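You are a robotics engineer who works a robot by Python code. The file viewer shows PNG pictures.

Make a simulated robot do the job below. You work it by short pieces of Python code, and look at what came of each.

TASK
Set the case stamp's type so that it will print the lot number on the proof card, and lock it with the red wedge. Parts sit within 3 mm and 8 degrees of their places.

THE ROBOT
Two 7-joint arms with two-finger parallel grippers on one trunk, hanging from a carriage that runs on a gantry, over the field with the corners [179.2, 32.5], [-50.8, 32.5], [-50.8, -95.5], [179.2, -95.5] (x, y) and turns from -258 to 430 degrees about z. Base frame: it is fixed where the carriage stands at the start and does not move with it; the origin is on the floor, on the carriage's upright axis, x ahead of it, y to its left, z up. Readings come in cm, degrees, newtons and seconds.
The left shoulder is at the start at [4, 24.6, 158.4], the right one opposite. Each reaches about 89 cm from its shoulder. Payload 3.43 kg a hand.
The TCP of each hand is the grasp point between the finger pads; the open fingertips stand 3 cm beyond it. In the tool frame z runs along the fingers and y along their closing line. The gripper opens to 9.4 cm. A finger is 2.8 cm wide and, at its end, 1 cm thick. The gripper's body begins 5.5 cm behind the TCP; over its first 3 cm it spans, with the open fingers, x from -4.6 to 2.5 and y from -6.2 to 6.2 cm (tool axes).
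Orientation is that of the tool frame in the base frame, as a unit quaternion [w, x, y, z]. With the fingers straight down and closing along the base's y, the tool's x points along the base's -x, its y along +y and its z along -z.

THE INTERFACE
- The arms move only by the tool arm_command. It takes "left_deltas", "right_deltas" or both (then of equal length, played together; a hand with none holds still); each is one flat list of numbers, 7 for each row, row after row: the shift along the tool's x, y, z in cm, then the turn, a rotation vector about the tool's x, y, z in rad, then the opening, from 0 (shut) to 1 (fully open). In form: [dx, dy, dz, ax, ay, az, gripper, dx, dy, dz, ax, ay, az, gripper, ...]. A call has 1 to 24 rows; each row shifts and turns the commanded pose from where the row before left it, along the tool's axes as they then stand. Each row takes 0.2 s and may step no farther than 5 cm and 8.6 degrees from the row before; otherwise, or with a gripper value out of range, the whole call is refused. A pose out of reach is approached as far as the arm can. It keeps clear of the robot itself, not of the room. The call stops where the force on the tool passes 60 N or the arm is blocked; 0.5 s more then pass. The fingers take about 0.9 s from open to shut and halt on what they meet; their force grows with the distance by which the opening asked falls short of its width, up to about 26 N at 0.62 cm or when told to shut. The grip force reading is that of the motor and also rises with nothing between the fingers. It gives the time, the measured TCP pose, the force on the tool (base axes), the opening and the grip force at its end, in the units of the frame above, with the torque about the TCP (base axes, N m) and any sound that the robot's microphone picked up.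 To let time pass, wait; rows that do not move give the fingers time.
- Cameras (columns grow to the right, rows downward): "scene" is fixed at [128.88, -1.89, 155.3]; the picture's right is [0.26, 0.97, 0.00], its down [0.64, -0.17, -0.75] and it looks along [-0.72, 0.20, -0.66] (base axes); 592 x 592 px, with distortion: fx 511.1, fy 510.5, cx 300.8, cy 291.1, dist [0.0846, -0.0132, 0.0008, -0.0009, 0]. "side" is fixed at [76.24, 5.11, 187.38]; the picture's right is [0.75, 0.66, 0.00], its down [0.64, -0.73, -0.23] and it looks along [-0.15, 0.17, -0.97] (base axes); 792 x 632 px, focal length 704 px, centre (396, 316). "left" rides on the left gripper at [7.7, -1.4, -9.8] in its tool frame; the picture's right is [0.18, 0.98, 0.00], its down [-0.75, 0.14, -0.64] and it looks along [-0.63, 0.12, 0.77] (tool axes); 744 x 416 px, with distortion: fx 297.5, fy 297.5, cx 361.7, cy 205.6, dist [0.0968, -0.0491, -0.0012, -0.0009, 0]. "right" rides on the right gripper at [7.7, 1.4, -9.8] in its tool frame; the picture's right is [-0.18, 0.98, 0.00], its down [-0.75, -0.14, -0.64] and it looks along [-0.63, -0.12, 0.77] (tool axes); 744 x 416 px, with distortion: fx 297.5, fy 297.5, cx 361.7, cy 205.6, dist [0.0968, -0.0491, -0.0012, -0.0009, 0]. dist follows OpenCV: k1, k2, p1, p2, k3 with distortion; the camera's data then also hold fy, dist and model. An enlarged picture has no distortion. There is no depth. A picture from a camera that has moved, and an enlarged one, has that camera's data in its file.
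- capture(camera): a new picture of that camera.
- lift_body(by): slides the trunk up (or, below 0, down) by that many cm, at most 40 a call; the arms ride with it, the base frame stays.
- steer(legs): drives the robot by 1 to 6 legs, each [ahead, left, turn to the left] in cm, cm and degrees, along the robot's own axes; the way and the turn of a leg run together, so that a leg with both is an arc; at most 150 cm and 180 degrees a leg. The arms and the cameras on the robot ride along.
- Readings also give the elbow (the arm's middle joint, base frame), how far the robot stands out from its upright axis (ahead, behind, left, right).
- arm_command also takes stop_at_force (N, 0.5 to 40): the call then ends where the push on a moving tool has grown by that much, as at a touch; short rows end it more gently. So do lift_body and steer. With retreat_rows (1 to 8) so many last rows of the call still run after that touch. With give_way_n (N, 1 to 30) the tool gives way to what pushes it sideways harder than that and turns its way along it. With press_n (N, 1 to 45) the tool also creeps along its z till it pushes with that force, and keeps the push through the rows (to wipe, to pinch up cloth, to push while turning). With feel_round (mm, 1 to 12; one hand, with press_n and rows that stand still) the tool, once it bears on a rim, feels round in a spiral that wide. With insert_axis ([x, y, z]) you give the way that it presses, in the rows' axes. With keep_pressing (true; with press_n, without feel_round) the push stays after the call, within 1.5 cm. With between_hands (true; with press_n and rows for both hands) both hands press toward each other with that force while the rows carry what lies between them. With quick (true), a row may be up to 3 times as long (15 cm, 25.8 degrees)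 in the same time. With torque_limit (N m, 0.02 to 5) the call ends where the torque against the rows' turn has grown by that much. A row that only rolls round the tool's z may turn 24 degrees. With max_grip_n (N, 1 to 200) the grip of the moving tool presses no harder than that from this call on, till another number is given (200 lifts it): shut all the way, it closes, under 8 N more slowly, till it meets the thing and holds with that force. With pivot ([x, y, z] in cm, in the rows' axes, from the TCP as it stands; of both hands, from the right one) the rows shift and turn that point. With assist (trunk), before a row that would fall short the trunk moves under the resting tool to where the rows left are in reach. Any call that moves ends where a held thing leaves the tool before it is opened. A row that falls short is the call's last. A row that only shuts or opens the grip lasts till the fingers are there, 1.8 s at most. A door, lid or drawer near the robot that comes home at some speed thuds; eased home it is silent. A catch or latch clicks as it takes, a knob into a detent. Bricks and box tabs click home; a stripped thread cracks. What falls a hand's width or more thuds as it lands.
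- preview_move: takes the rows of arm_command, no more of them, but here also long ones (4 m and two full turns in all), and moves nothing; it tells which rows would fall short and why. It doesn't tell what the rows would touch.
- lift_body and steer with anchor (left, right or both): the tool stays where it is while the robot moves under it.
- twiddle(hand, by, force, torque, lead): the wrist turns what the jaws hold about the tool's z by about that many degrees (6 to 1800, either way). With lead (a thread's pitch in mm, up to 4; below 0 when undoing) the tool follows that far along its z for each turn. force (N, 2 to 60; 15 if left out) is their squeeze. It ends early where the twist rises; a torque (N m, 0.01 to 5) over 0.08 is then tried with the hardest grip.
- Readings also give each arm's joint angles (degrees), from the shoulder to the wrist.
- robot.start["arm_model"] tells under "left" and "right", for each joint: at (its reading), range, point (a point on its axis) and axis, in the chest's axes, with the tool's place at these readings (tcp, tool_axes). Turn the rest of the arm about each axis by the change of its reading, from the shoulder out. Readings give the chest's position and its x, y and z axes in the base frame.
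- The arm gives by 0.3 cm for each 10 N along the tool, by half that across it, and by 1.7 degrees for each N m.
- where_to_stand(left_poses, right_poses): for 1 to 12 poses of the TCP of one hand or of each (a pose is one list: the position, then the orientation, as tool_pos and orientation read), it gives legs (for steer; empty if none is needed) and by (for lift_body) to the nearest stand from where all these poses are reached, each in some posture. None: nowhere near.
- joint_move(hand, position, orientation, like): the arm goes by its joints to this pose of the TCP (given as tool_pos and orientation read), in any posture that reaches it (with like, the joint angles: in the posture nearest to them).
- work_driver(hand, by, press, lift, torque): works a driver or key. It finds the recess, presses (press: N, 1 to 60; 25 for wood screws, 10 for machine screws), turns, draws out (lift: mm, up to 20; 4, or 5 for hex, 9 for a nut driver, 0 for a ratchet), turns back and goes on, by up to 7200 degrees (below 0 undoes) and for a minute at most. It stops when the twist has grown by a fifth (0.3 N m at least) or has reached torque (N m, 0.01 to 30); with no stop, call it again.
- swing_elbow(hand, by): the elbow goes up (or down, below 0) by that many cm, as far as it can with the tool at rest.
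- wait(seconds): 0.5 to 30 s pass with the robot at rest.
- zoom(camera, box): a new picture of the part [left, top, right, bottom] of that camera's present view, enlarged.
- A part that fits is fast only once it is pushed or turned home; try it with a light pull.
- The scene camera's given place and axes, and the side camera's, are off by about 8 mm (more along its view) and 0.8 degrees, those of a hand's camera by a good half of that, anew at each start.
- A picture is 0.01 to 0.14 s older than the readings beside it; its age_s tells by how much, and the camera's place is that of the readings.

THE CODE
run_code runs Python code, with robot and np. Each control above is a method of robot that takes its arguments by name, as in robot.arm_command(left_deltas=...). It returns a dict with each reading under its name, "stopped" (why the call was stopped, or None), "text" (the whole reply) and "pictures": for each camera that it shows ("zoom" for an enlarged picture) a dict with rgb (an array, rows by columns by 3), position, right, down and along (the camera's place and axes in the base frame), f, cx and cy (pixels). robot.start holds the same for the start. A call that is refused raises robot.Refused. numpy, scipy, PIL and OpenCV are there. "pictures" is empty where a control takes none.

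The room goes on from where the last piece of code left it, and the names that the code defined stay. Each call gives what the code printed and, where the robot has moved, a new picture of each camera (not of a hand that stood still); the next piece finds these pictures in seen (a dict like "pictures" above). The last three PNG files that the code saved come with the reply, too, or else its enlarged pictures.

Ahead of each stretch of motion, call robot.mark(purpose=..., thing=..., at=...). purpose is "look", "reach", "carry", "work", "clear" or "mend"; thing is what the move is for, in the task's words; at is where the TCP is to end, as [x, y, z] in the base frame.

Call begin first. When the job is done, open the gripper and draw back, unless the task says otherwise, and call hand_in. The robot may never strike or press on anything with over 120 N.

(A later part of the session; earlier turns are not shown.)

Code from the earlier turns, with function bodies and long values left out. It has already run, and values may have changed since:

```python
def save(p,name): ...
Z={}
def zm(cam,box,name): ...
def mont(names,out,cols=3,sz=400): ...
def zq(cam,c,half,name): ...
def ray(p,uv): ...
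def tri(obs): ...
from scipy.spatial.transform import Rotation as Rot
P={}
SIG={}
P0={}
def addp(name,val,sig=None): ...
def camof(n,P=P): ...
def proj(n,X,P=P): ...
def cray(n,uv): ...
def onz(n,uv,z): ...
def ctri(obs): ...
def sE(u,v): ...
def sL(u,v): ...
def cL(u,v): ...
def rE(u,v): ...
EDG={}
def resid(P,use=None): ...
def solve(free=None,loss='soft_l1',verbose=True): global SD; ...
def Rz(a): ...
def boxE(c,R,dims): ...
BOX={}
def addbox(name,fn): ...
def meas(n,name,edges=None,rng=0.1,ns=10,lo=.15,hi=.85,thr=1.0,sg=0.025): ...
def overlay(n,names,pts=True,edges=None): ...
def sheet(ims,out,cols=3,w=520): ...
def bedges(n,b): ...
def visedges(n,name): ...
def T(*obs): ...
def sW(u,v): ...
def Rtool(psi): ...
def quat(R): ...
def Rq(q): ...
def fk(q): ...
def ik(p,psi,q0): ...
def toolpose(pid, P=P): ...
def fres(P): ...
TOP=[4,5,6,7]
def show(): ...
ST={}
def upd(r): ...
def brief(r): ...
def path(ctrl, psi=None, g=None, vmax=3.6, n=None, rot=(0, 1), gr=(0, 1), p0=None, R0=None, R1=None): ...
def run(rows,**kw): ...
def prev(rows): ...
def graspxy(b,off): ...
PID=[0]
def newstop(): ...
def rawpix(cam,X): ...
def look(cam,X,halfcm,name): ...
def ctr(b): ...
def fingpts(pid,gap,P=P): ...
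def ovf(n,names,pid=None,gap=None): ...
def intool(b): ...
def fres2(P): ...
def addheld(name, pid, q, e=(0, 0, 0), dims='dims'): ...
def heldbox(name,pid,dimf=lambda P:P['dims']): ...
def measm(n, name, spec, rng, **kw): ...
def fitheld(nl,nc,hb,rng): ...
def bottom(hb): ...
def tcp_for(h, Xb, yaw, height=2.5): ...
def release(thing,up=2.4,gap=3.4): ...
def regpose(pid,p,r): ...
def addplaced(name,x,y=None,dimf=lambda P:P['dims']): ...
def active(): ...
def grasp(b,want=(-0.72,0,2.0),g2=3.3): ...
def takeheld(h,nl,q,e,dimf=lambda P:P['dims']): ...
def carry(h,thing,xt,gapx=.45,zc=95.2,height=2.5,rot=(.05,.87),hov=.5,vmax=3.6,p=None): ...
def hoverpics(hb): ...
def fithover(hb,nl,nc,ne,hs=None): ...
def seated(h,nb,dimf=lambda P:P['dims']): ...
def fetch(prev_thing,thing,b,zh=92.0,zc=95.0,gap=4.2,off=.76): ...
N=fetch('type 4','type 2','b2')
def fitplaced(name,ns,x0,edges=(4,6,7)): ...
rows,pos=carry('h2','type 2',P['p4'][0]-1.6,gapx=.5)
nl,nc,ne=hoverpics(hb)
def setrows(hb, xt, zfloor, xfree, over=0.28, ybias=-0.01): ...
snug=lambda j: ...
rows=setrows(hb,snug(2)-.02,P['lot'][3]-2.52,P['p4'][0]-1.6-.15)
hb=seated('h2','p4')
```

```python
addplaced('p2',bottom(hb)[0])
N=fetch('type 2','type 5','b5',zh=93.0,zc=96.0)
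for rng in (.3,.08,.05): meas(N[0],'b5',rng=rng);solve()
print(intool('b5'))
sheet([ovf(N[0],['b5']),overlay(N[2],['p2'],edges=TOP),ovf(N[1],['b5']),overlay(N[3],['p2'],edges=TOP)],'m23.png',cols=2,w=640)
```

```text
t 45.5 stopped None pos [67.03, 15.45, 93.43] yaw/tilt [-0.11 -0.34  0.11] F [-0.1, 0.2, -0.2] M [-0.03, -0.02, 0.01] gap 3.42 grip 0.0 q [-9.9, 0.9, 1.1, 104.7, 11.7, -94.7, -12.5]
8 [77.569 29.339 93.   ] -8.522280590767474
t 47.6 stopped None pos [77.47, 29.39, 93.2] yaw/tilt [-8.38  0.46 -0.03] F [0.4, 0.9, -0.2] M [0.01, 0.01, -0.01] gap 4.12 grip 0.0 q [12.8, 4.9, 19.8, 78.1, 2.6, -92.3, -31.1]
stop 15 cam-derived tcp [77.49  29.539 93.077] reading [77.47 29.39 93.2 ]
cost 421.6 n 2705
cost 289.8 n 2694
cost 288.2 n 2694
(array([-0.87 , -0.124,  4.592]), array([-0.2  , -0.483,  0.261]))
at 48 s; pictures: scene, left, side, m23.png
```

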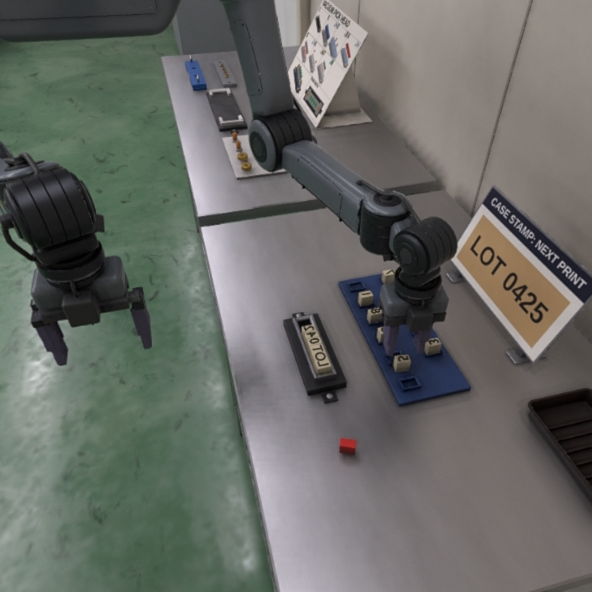

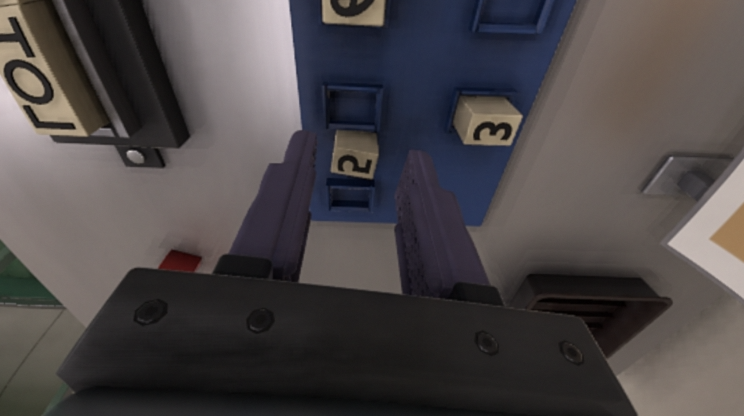

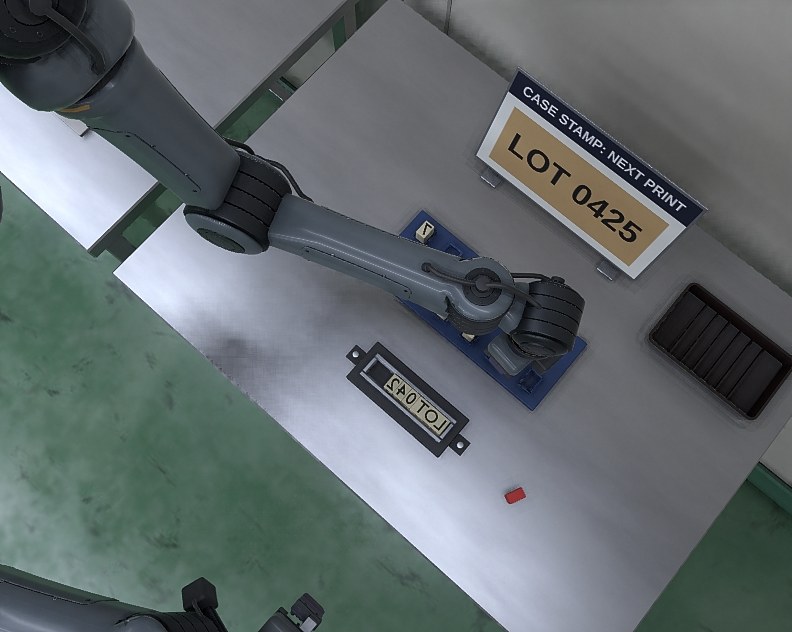

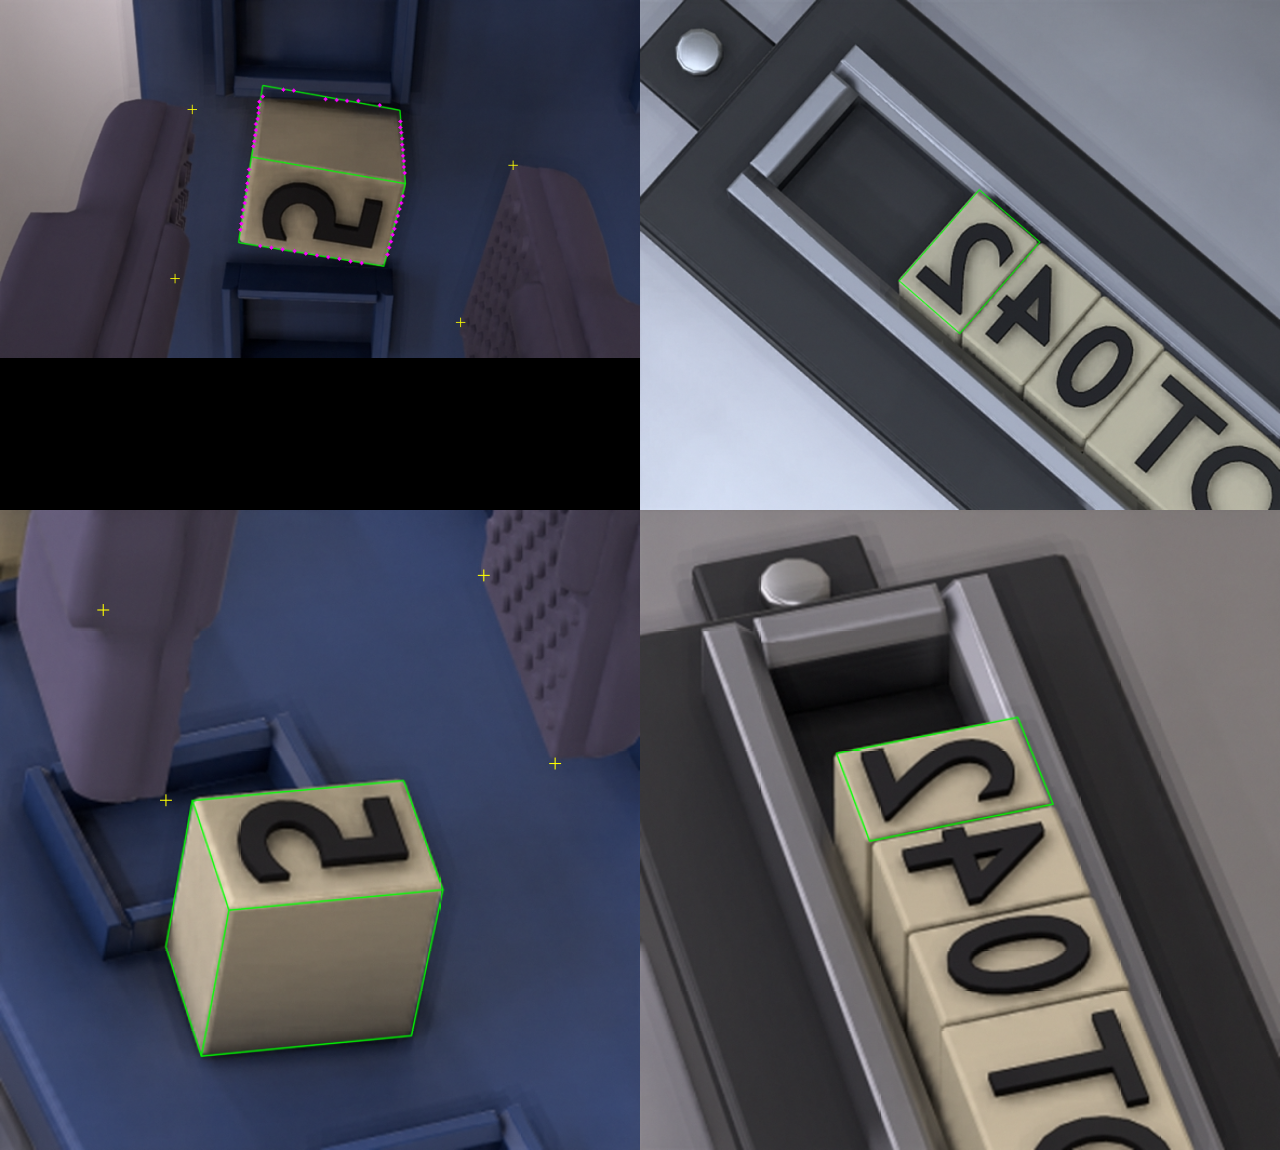

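```python
fitplaced('p2',N[2:],67.72)
meas(N[0],'b5',edges=[4,5,6,7,8,11],rng=.06);solve();print(intool('b5'))
r=grasp('b5',want=(-0.74,0,2.0))
newstop();i=PID[0];nl=look('left',ctr('b5'),2.5,'lk_%d'%i);nc=look('scene',ctr('b5'),2.5,'ck_%d'%i)
solve();q,e=intool('b5');print(q,e)
addp('h5',np.r_[q[0],0,q[2],0,np.radians(e[1]),0],[.15,.03,.15,.004,.004,.004]);hb=heldbox('h5',i)
for rng in (.12,.06):
    measm(nl,hb,{5:(.3,.8),7:(.25,.75)},rng);measm(nc,hb,{1:(.15,.85),9:(.1,.5),10:(.1,.5),7:(.3,.7)},rng);solve()
print(P['h5'],bottom(hb),P['b5'])
sheet([ovf(nl,[hb]),ovf(nc,[hb])],'m24.png',cols=2,w=640)
rows,pos=carry('h5','type 5',P['p2'][0]-1.6,gapx=.5,zc=96,rot=(.15,.85),vmax=3.0);print(pos)
```

```text
p2 [67.701 15.481  0.001 89.117] yaw 0.08
cost 293.4 n 2778
(array([-0.831, -0.128,  4.566]), array([-0.22 , -0.508,  0.258]))
d [-0.091 -0.128  2.566] yaw -0.2202498456136038
t 50.4 stopped None pos [77.65, 29.17, 90.63] yaw/tilt [-8.38  0.46 -0.03] F [0.5, 0.0, -0.6] M [-0.03, 0.0, -0.01] gap 2.31 grip 14.6 q [13.3, 4.9, 19.6, 73.2, 2.5, -87.9, -30.8]
stop 16 cam-derived tcp [77.586 29.341 90.475] reading [77.65 29.17 90.63]
cost 295.2 n 2787
[-0.688  0.089  2.035] [-0.264 -0.503  0.25 ]
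cost 320.2 n 2852
cost 307.3 n 2848
[-0.712 -0.002  1.956  0.004 -0.013  0.   ] [78.349 29.102 86.068] [78.299 29.221 -0.148]
11 every row is in reach
[64.908 15.522 92.724]
[[77.654 29.221 90.516]
 [77.639 29.205 91.031]
 [77.386 28.939 92.527]
 [76.277 27.775 94.461]
 [74.506 25.916 95.633]
 [72.585 23.899 96.156]
 [70.633 21.849 96.317]
 [68.685 19.79  96.241]
 [66.78  17.744 95.785]
 [65.298 16.086 94.605]
 [64.899 15.555 93.238]
 [64.908 15.522 92.724]]
at 50 s; pictures: scene, left, side, m24.png
```

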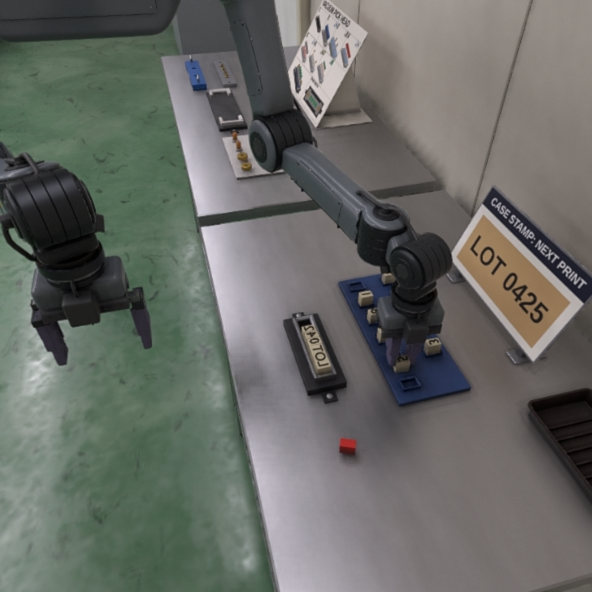

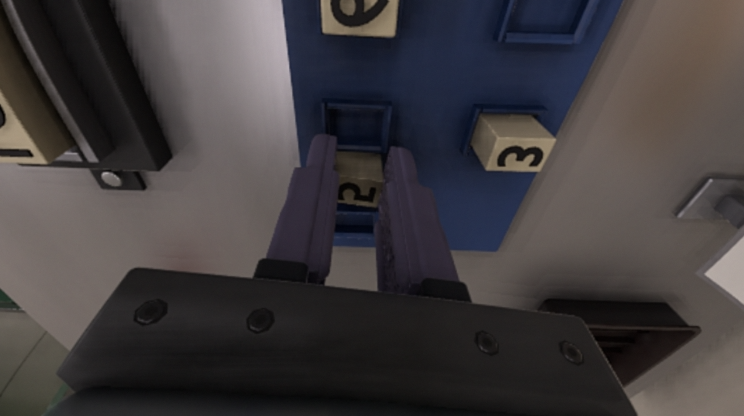

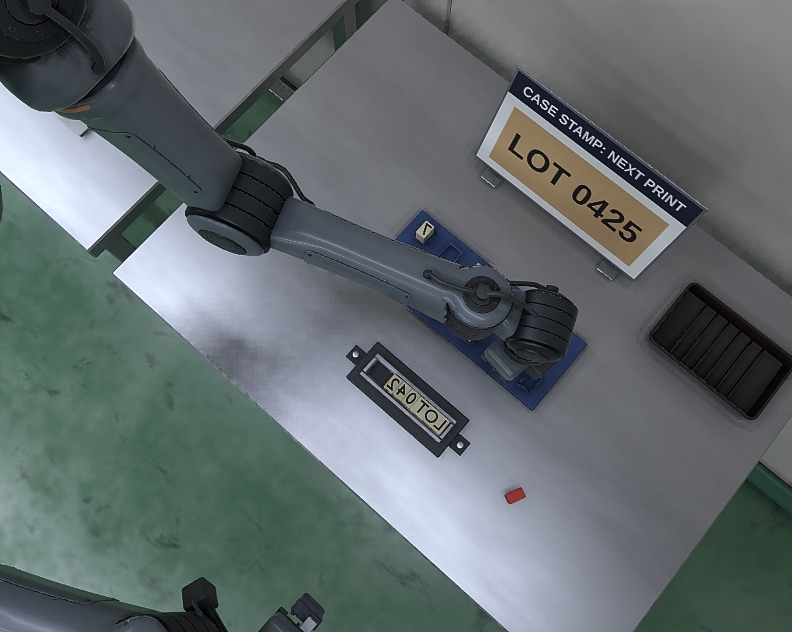

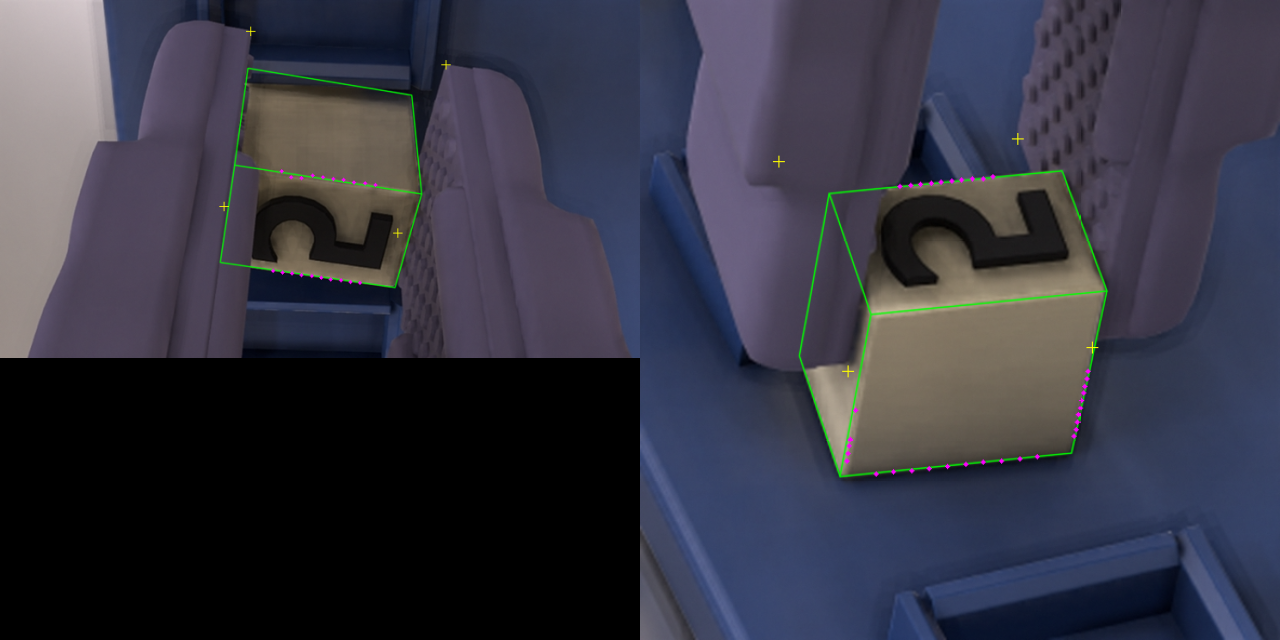

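```python
t,R=tcp_for('h5',[P['p2'][0]-1.6-.45,P['hold'][1],P['hold'][3]+.55],P['hold'][2])
ST['p'],ST['R']=toolpose(PID[0]);p=ST['p']
rows,pos=path([p+[0,0,2.5],p+[0,0,6],[t[0],t[1]+2.5,96.3],[t[0],t[1],95.2],t],R1=R,rot=(.2,.8),vmax=2.9);prev(rows);print(pos)
r=run(rows)
newstop();hb=heldbox('h5',PID[0]);nl,nc,ne=hoverpics(hb)
def fithover(hb,nl,nc,ne,hs=None,span=.1):
    hs=hs or {9:(.1,.5),10:(.3,.55),0:(.3,.85),7:(.3,.65)}
    for rng in (.2,.07,.05):
        if rng<.1: measm(nl,hb,{3:(.2,.8)},rng);measm(nc,hb,hs,rng)
        measm(ne,'rails',{4:(.01,span),6:(1-span,.99),7:(.05,.95)},rng,ns=14)
        solve()
    print('bottom',bottom(hb),'rot',np.degrees(Rot.from_matrix(BOX[hb](P)[1]).as_euler('ZYX')),'hold',P['hold'],'tcp',toolpose(PID[0])[0])
fithover(hb,nl,nc,ne);print(P['h5'],P['p2'])
sheet([ovf(nl,[hb]),ovf(ne,['rails']),ovf(nc,[hb,'p2'])],'m25.png',cols=2,w=640)
```

```text
13 every row is in reach
[[77.654 29.221 90.516]
 [77.654 29.221 90.928]
 [77.654 29.221 92.166]
 [77.654 29.221 94.23 ]
 [76.454 28.162 95.936]
 [74.464 26.408 96.313]
 [72.454 24.635 96.412]
 [70.446 22.857 96.39 ]
 [68.473 21.041 96.324]
 [66.579 19.146 96.193]
 [65.014 17.047 95.85 ]
 [64.958 15.72  94.407]
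 [64.958 15.532 93.186]
 [64.958 15.522 92.774]]
t 53.4 stopped None pos [64.97, 15.61, 92.55] yaw/tilt [-0.45  0.69  0.57] F [-0.2, -0.4, -0.3] M [0.0, 0.0, 0.0] gap 2.31 grip 13.8 q [-12.8, 0.7, 1.7, 105.9, 9.1, -93.8, -10.9]
stop 17 cam-derived tcp [64.889 15.641 92.556] reading [64.97 15.61 92.55]
cost 310.2 n 2899
cost 315.4 n 2938
cost 313.9 n 2944
bottom [65.612 15.593 87.992] rot [-0.212  0.097  0.46 ] hold [70.403 15.521  0.001 87.759] tcp [64.911 15.558 92.483]
[-0.731  0.005  1.995  0.004 -0.011  0.001] [67.698 15.491  0.001 89.116]
at 53 s; pictures: scene, left, side, m25.png
```

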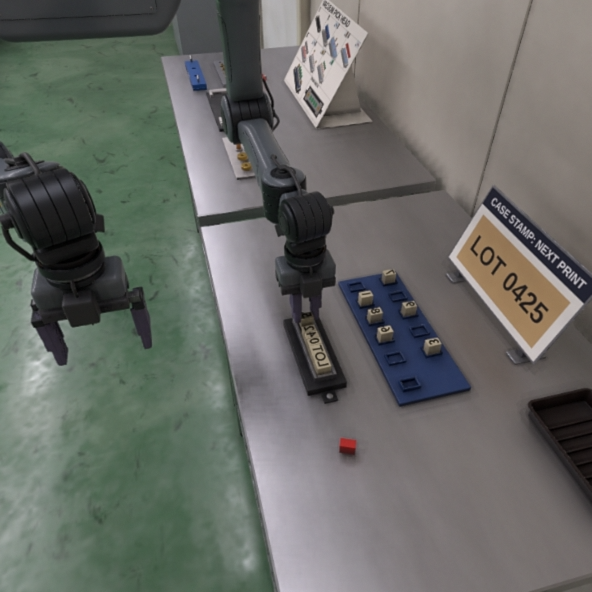

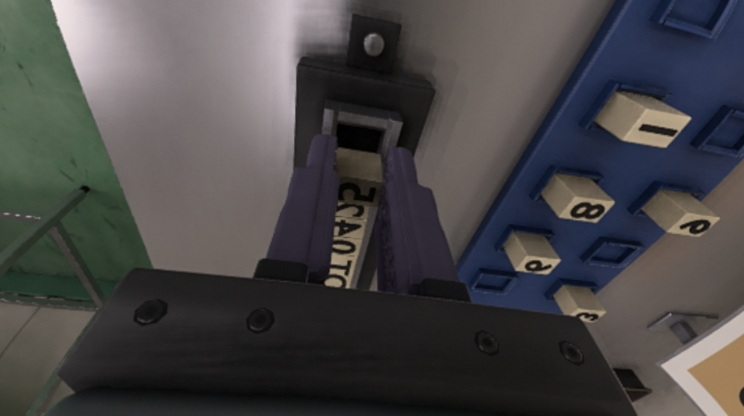

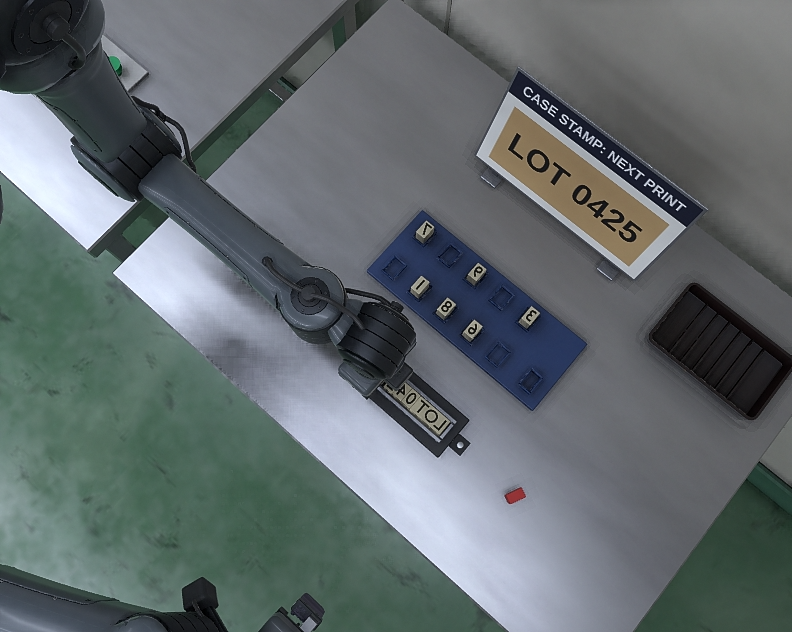

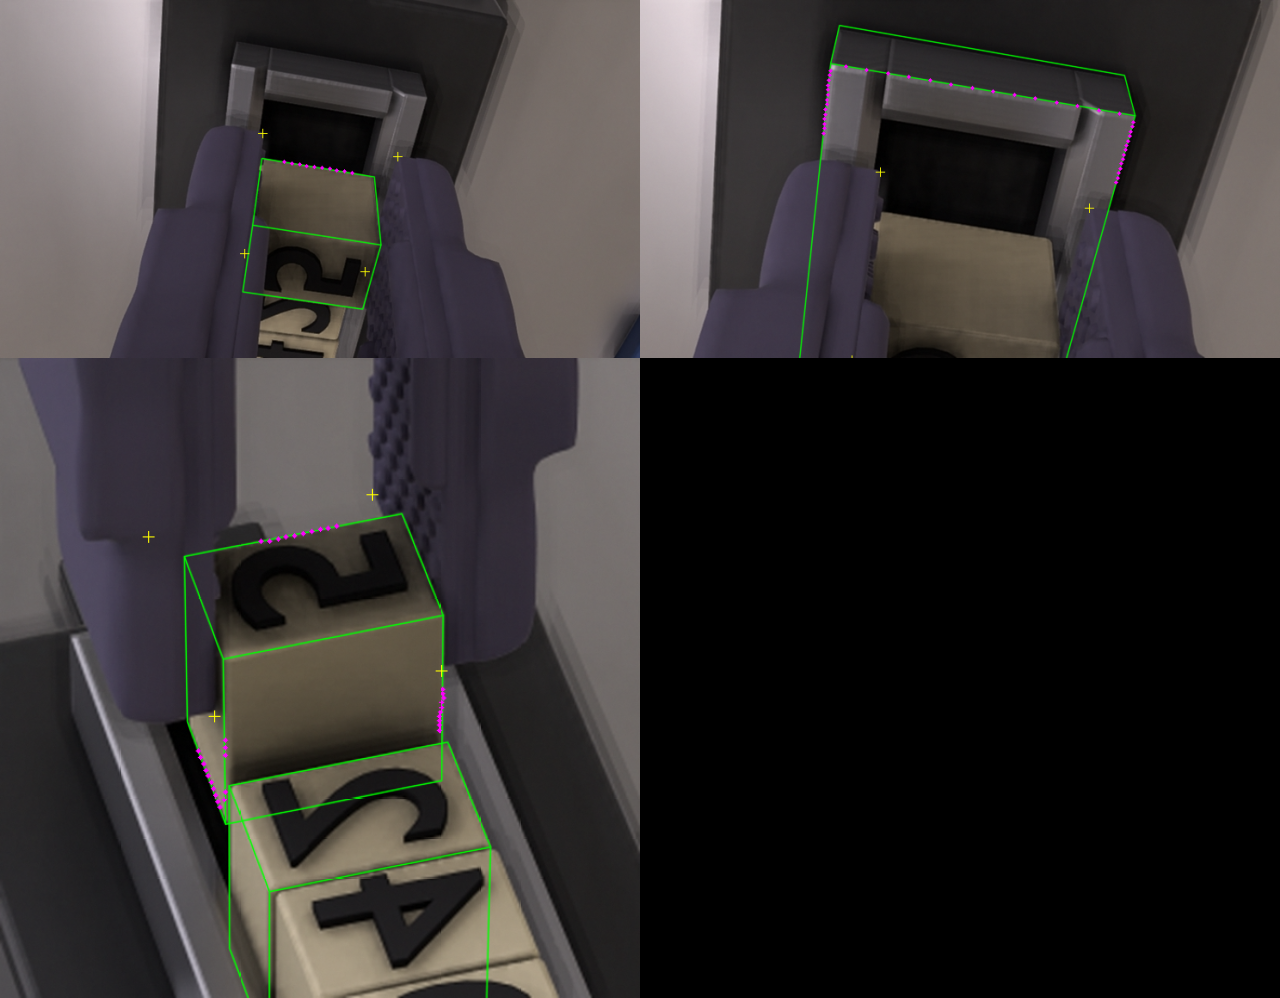

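```python
print(snug(3))
rows=setrows(hb,snug(3)-.015,P['lot'][3]-2.52,P['p2'][0]-1.6-.2)
r=run(rows,stop_at_force=3)
hb=seated('h5','p2')
```

```text
66.12576597728162
d 0.286 -0.047 -1.252 slide 0.213 turn [-0.46  0.    0.  ]
t 54.7 stopped stopped in row 4 (left hand): the force on the tool changed by as much as was asked; the commanded pose now lies on the row's line, as far along as the tool got pos [65.23, 15.53, 91.9] yaw/tilt [-0.46  0.34 -0.35] F [-0.6, -0.2, 1.2] M [-0.03, -0.02, 0.02] gap 2.31 grip 15.1 q [-12.5, -0.4, 3.0, 104.9, 8.8, -92.7, -12.0]
stop 18 cam-derived tcp [65.031 15.641 91.854] reading [65.23 15.53 91.9 ]
cost 321.7 n 2995
cost 318.3 n 3015
cost 318.3 n 3015
bottom [65.846 15.565 87.485] rot [-0.124 -0.275 -0.131] hold [70.403 15.521  0.001 87.759] tcp [65.124 15.576 91.957]
pitch to neighbour 1.8515368515641626
at 55 s; pictures: scene, left, side, seat18.png
```

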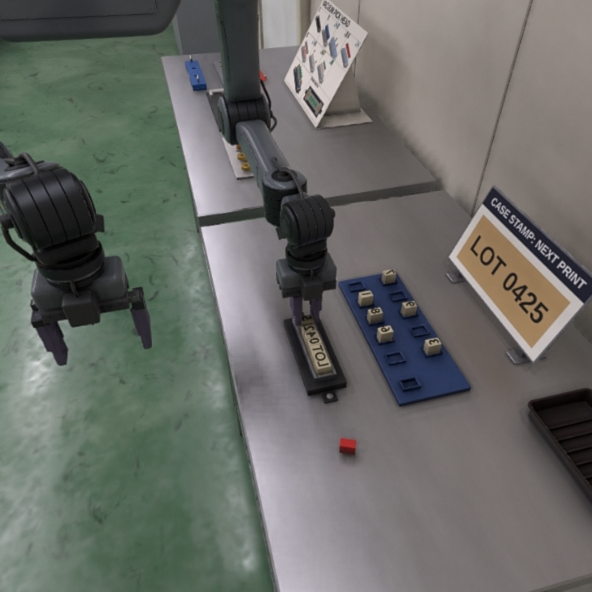

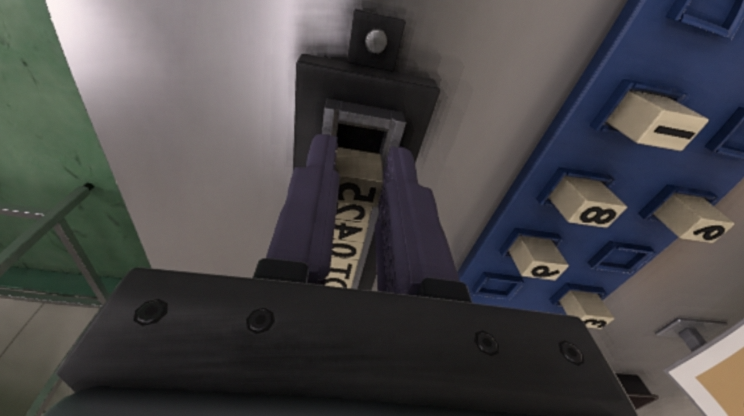

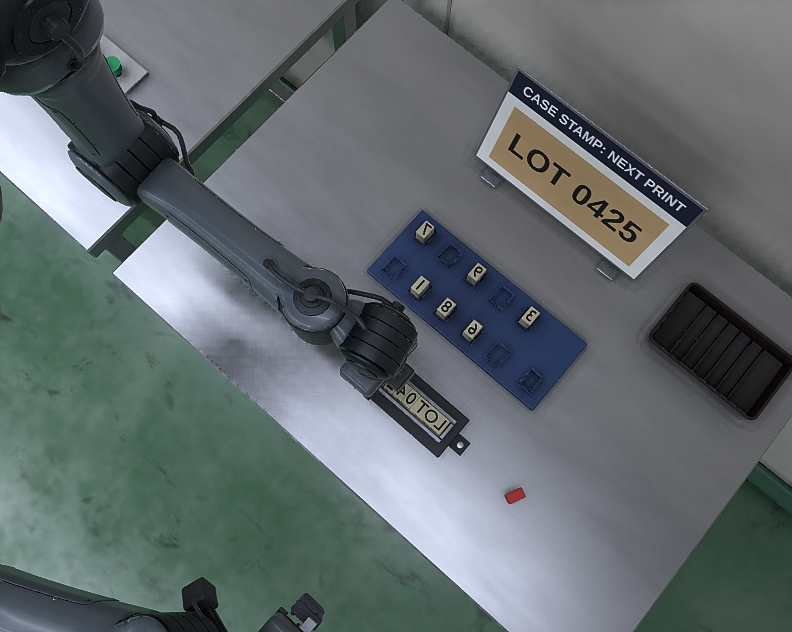

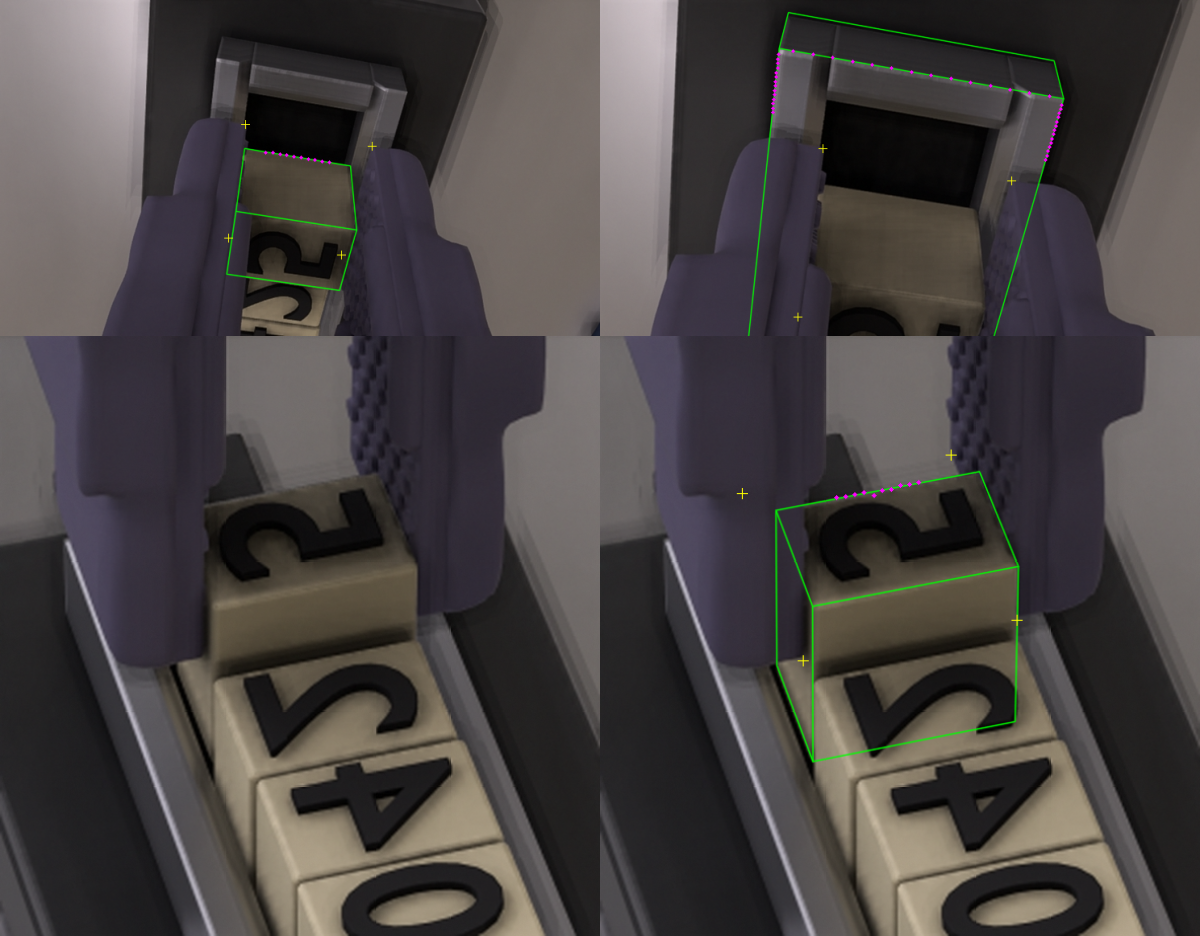

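```python
i=PID[0]
for k_ in [k_ for k_ in EDG if k_[1]=='h5@%d'%i]: EDG.pop(k_)
addp('h5b',P['h5'],[.15,.03,.15,.004,.04,.004]);hb=heldbox('h5b',i)
nl=look('left',ctr(hb),1.8,'lz_%d'%i);nc=look('scene',ctr(hb)+[0,0,.3],2.0,'cz_%d'%i)
for rng in (.1,.06,.04):
    measm(nl,hb,{3:(.15,.85),7:(.2,.8),11:(.05,.5)},rng,ns=16);measm(nc,hb,{7:(.3,.8),5:(.1,.9),10:(.62,.9),9:(.3,.55)},rng,ns=16);solve()
print(P['h5'],P['h5b'],SD['h5b'],bottom(hb),np.degrees(Rot.from_matrix(BOX[hb](P)[1]).as_euler('ZYX')))
sheet([ovf(nl,[hb]),Z[nl]['rgb'].astype(np.uint8),ovf(nc,[hb]),Z[nc]['rgb'].astype(np.uint8)],'m26.png',cols=2,w=700)
```

```text
cost 354.1 n 3111
cost 337.3 n 3111
cost 335.0 n 3110
[-0.732  0.003  1.992  0.004 -0.011  0.001] [-0.705 -0.007  1.963  0.01  -0.022 -0.   ] [0.025 0.01  0.03  0.003 0.004 0.003] [65.859 15.557 87.497] [ 0.323 -0.955 -0.211]
at 55 s; pictures: m26.png
```

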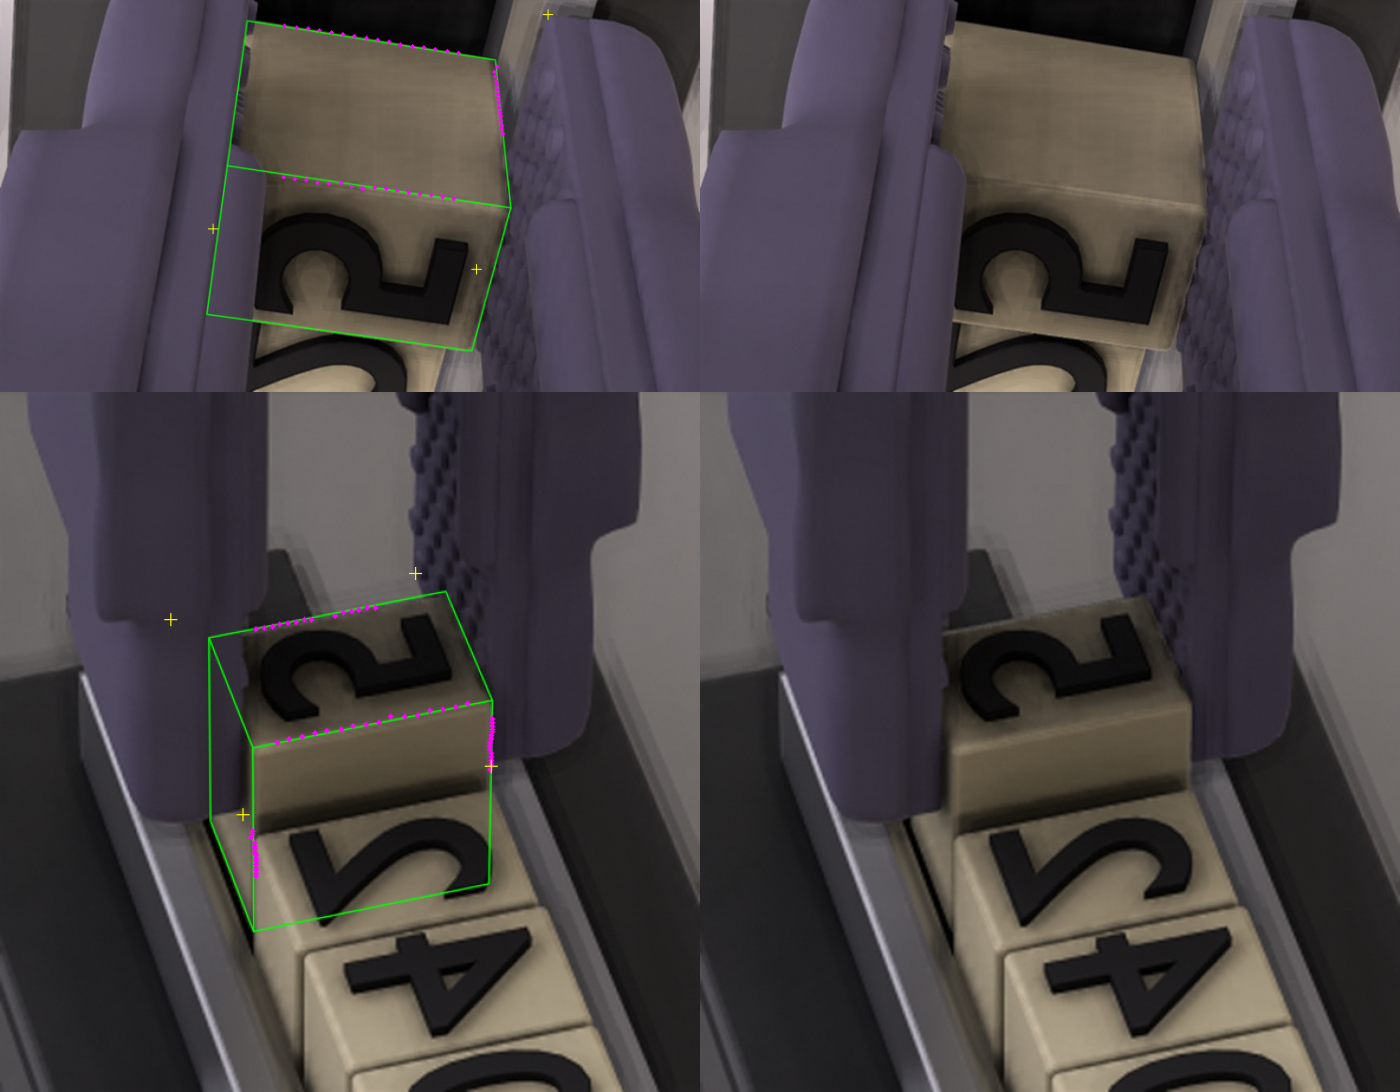

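```python
B=bottom(hb);t,R=toolpose(PID[0]);xt=snug(3)-.02;zf=P['lot'][3]-2.52
sx=xt-B[0];dz=zf+.12-B[2];print(sx,dz)
mv=[[0,-.065,0],[0,0,dz*.25],[sx*.15,0,dz*.35],[sx*.3,0,dz*.22],[sx*.35,0,dz*.12],[sx*.2,0,dz*.06]]+[[0,0,-.07]]*6
rows=[np.r_[R.T@m,0,0,0,0] for m in mv]
r=run(rows,stop_at_force=3.5)
hb=seated('h5b','p2')
```

```text
0.24825490794567884 -0.7590110123472726
t 57.3 stopped stopped in row 10 (left hand): the force on the tool changed by as much as was asked; the commanded pose now lies on the row's line, as far along as the tool got pos [65.23, 15.39, 91.04] yaw/tilt [-0.34  0.34 -0.23] F [0.5, -0.3, -0.4] M [0.01, -0.03, -0.04] gap 2.31 grip 14.7 q [-12.2, -0.6, 2.9, 103.3, 8.7, -91.4, -12.0]
stop 19 cam-derived tcp [65.24  15.515 91.075] reading [65.23 15.39 91.04]
cost 336.9 n 3161
cost 337.8 n 3181
cost 338.1 n 3181
bottom [66.014 15.469 86.642] rot [ 0.163 -0.876 -0.214] hold [70.402 15.515 -0.    87.757] tcp [65.272 15.496 91.108]
pitch to neighbour 1.6814838354577404
at 57 s; pictures: scene, left, side, seat19.png
```

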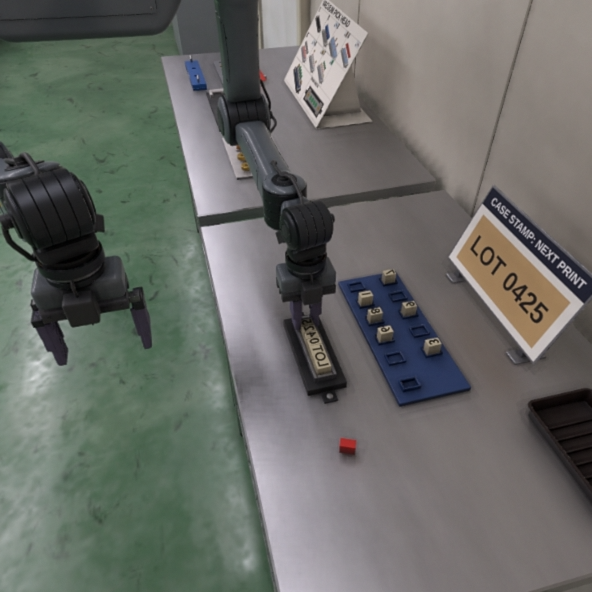

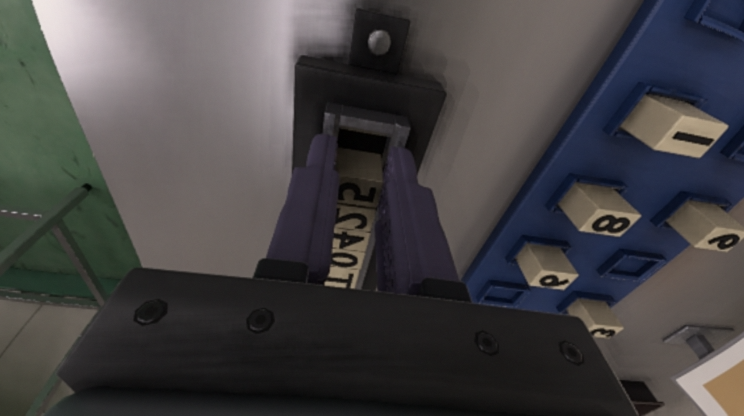

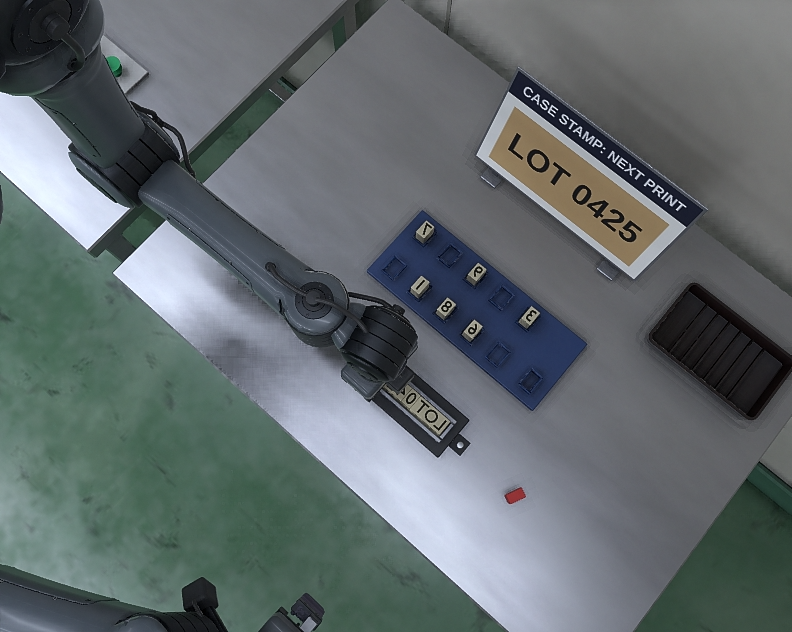

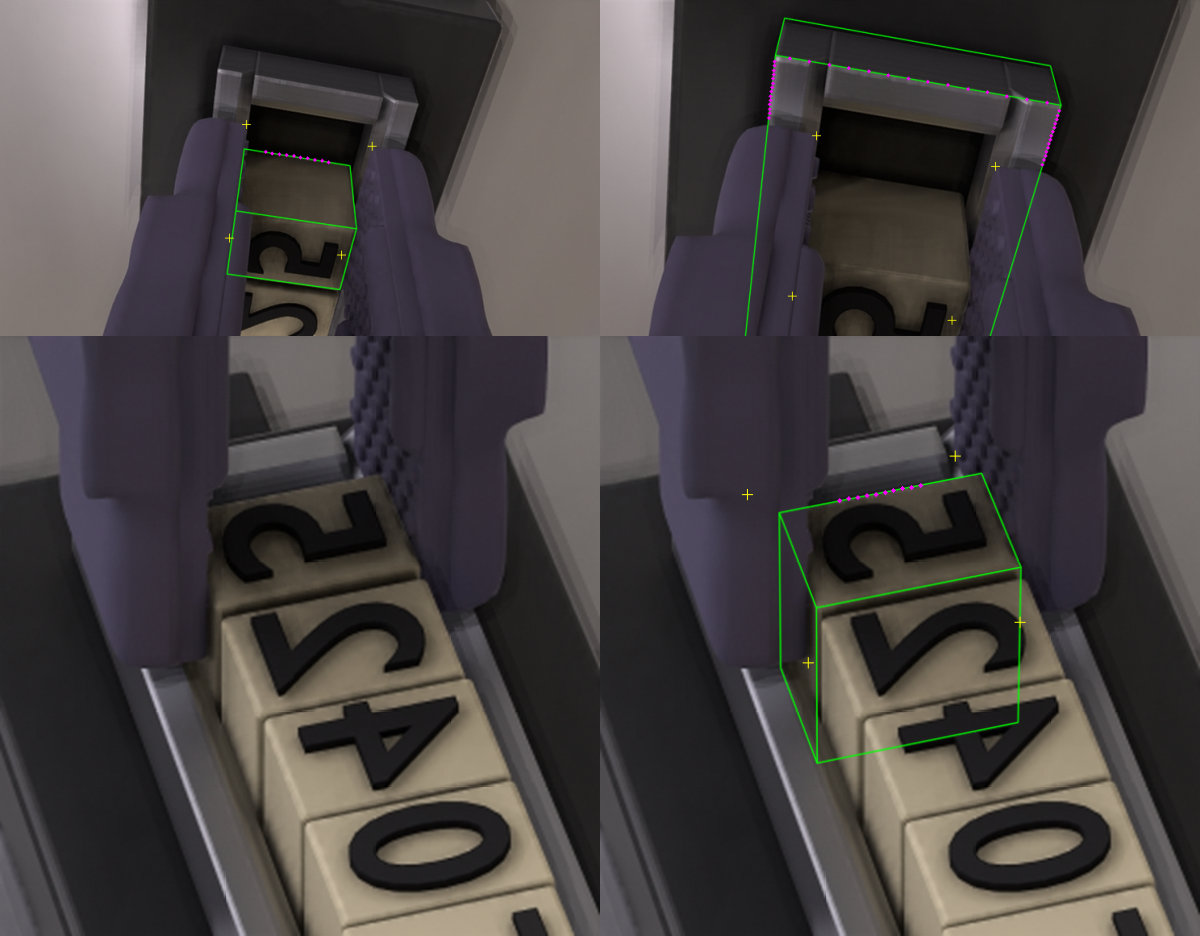

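```python
t,R=toolpose(PID[0])
robot.mark(purpose='work',thing='type 5',at=[float(t[0]+.12),float(t[1]),float(t[2])])
rows=[np.r_[R.T@m,0,0,0,0] for m in [[.05,.01,0],[.05,0,0],[.04,0,0]]]
r=run(rows,stop_at_force=3)
hb=seated('h5b','p2')
```

```text
t 58.2 stopped None pos [65.41, 15.52, 91.13] yaw/tilt [-0.34  0.57 -0.  ] F [-0.1, 1.4, 1.4] M [0.01, 0.03, -0.02] gap 2.31 grip 15.3 q [-11.9, -0.5, 2.8, 103.0, 8.7, -91.5, -11.9]
stop 20 cam-derived tcp [65.356 15.473 91.089] reading [65.41 15.52 91.13]
cost 338.6 n 3232
cost 339.2 n 3252
cost 339.5 n 3252
bottom [66.133 15.466 86.639] rot [ 0.205 -0.617 -0.206] hold [70.4   15.516 -0.    87.757] tcp [65.407 15.491 91.112]
pitch to neighbour 1.5610738189372597
at 58 s; pictures: scene, side, seat20.png
```

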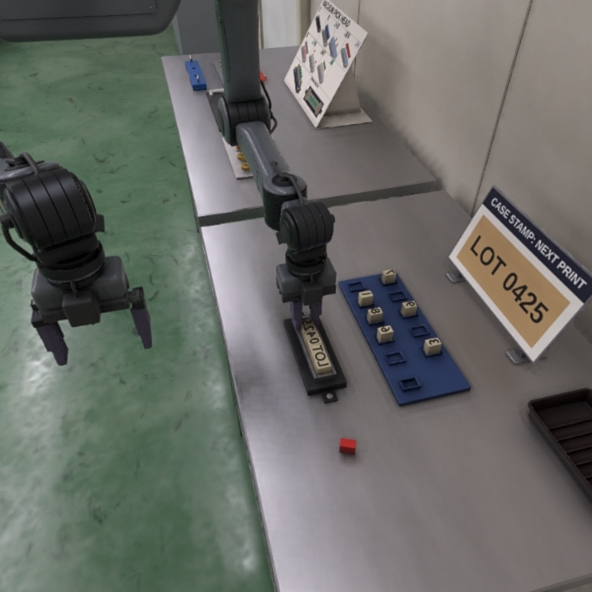

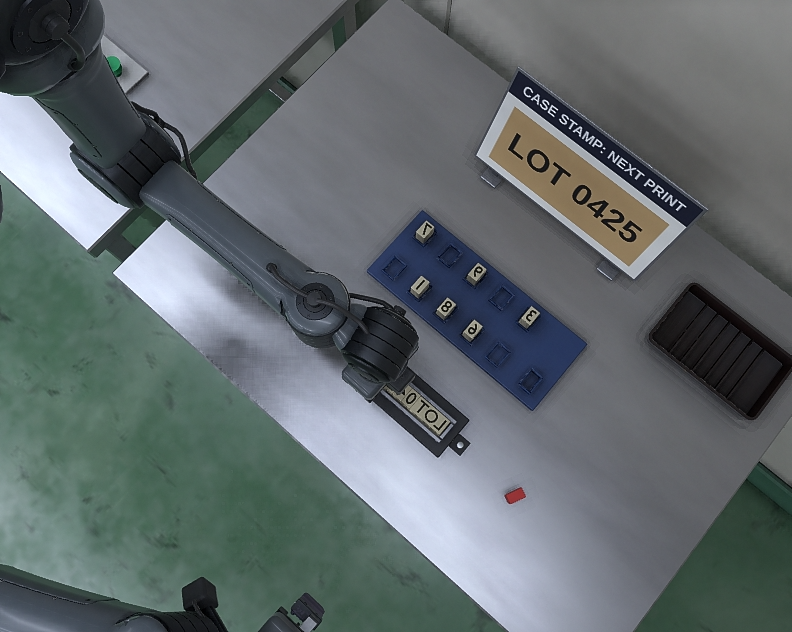

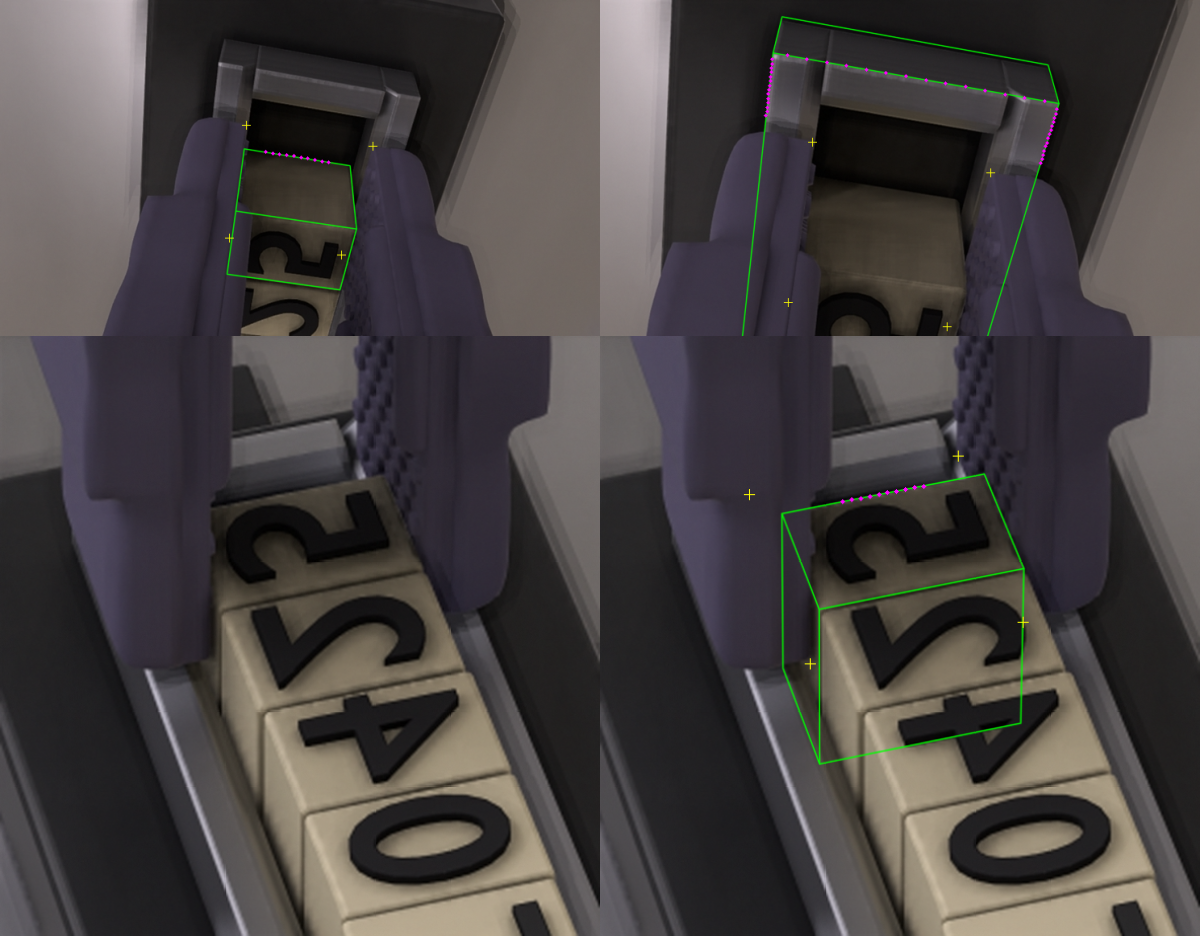

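```python
addplaced('p5',bottom(hb)[0])
print(P['bW'],P['wdim'],P['zt'])
p,R=toolpose(PID[0]);xy,a=graspxy('bW',.78)
rows,pos=path([p+[0,0,4],[*xy,95],[*xy,89.4]],psi=a,p0=p);prev(rows)
t_=robot.preview_move(left_deltas=[float(x) for x in rows.ravel()])['text']
if 'every row is in reach' in t_:
    N=fetch('type 5','red wedge','bW',zh=92.0,zc=95.0,off=.78)
    for rng in (.35,.08,.05): meas(N[0],'bW',edges=TOP,rng=rng);solve()
    print(intool('bW'))
    sheet([ovf(N[0],['bW']),overlay(N[2],['p5'],edges=TOP),ovf(N[1],['bW']),overlay(N[3],['p5'],edges=TOP)],'m27.png',cols=2,w=640)
```

```text
[90.489 15.074 -0.426 87.391] [1.412 2.407] [85.017]
11 every row is in reach
t 59.8 stopped None pos [65.53, 15.35, 93.68] yaw/tilt [-0.34  0.46 -0.  ] F [-0.6, -0.2, 0.0] M [0.0, 0.04, 0.0] gap 3.43 grip 0.0 q [-12.0, 0.3, 2.1, 107.1, 8.9, -95.6, -11.1]
10 [89.779 15.396 92.   ] -24.404592771196373
t 62.1 stopped None pos [89.95, 15.21, 92.0] yaw/tilt [-24.35   0.29  -0.3 ] F [0.5, -0.4, -0.3] M [-0.02, -0.01, 0.0] gap 4.24 grip 0.1 q [33.7, 1.9, 2.1, 47.0, -2.5, -81.1, -24.5]
stop 21 cam-derived tcp [89.917 15.296 92.129] reading [89.95 15.21 92.  ]
cost 341.8 n 3305
cost 341.8 n 3305
cost 342.2 n 3305
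(array([-0.59 ,  0.113,  4.682]), array([-0.154, -0.276,  0.233]))
at 62 s; pictures: scene, left, side, m27.png
```

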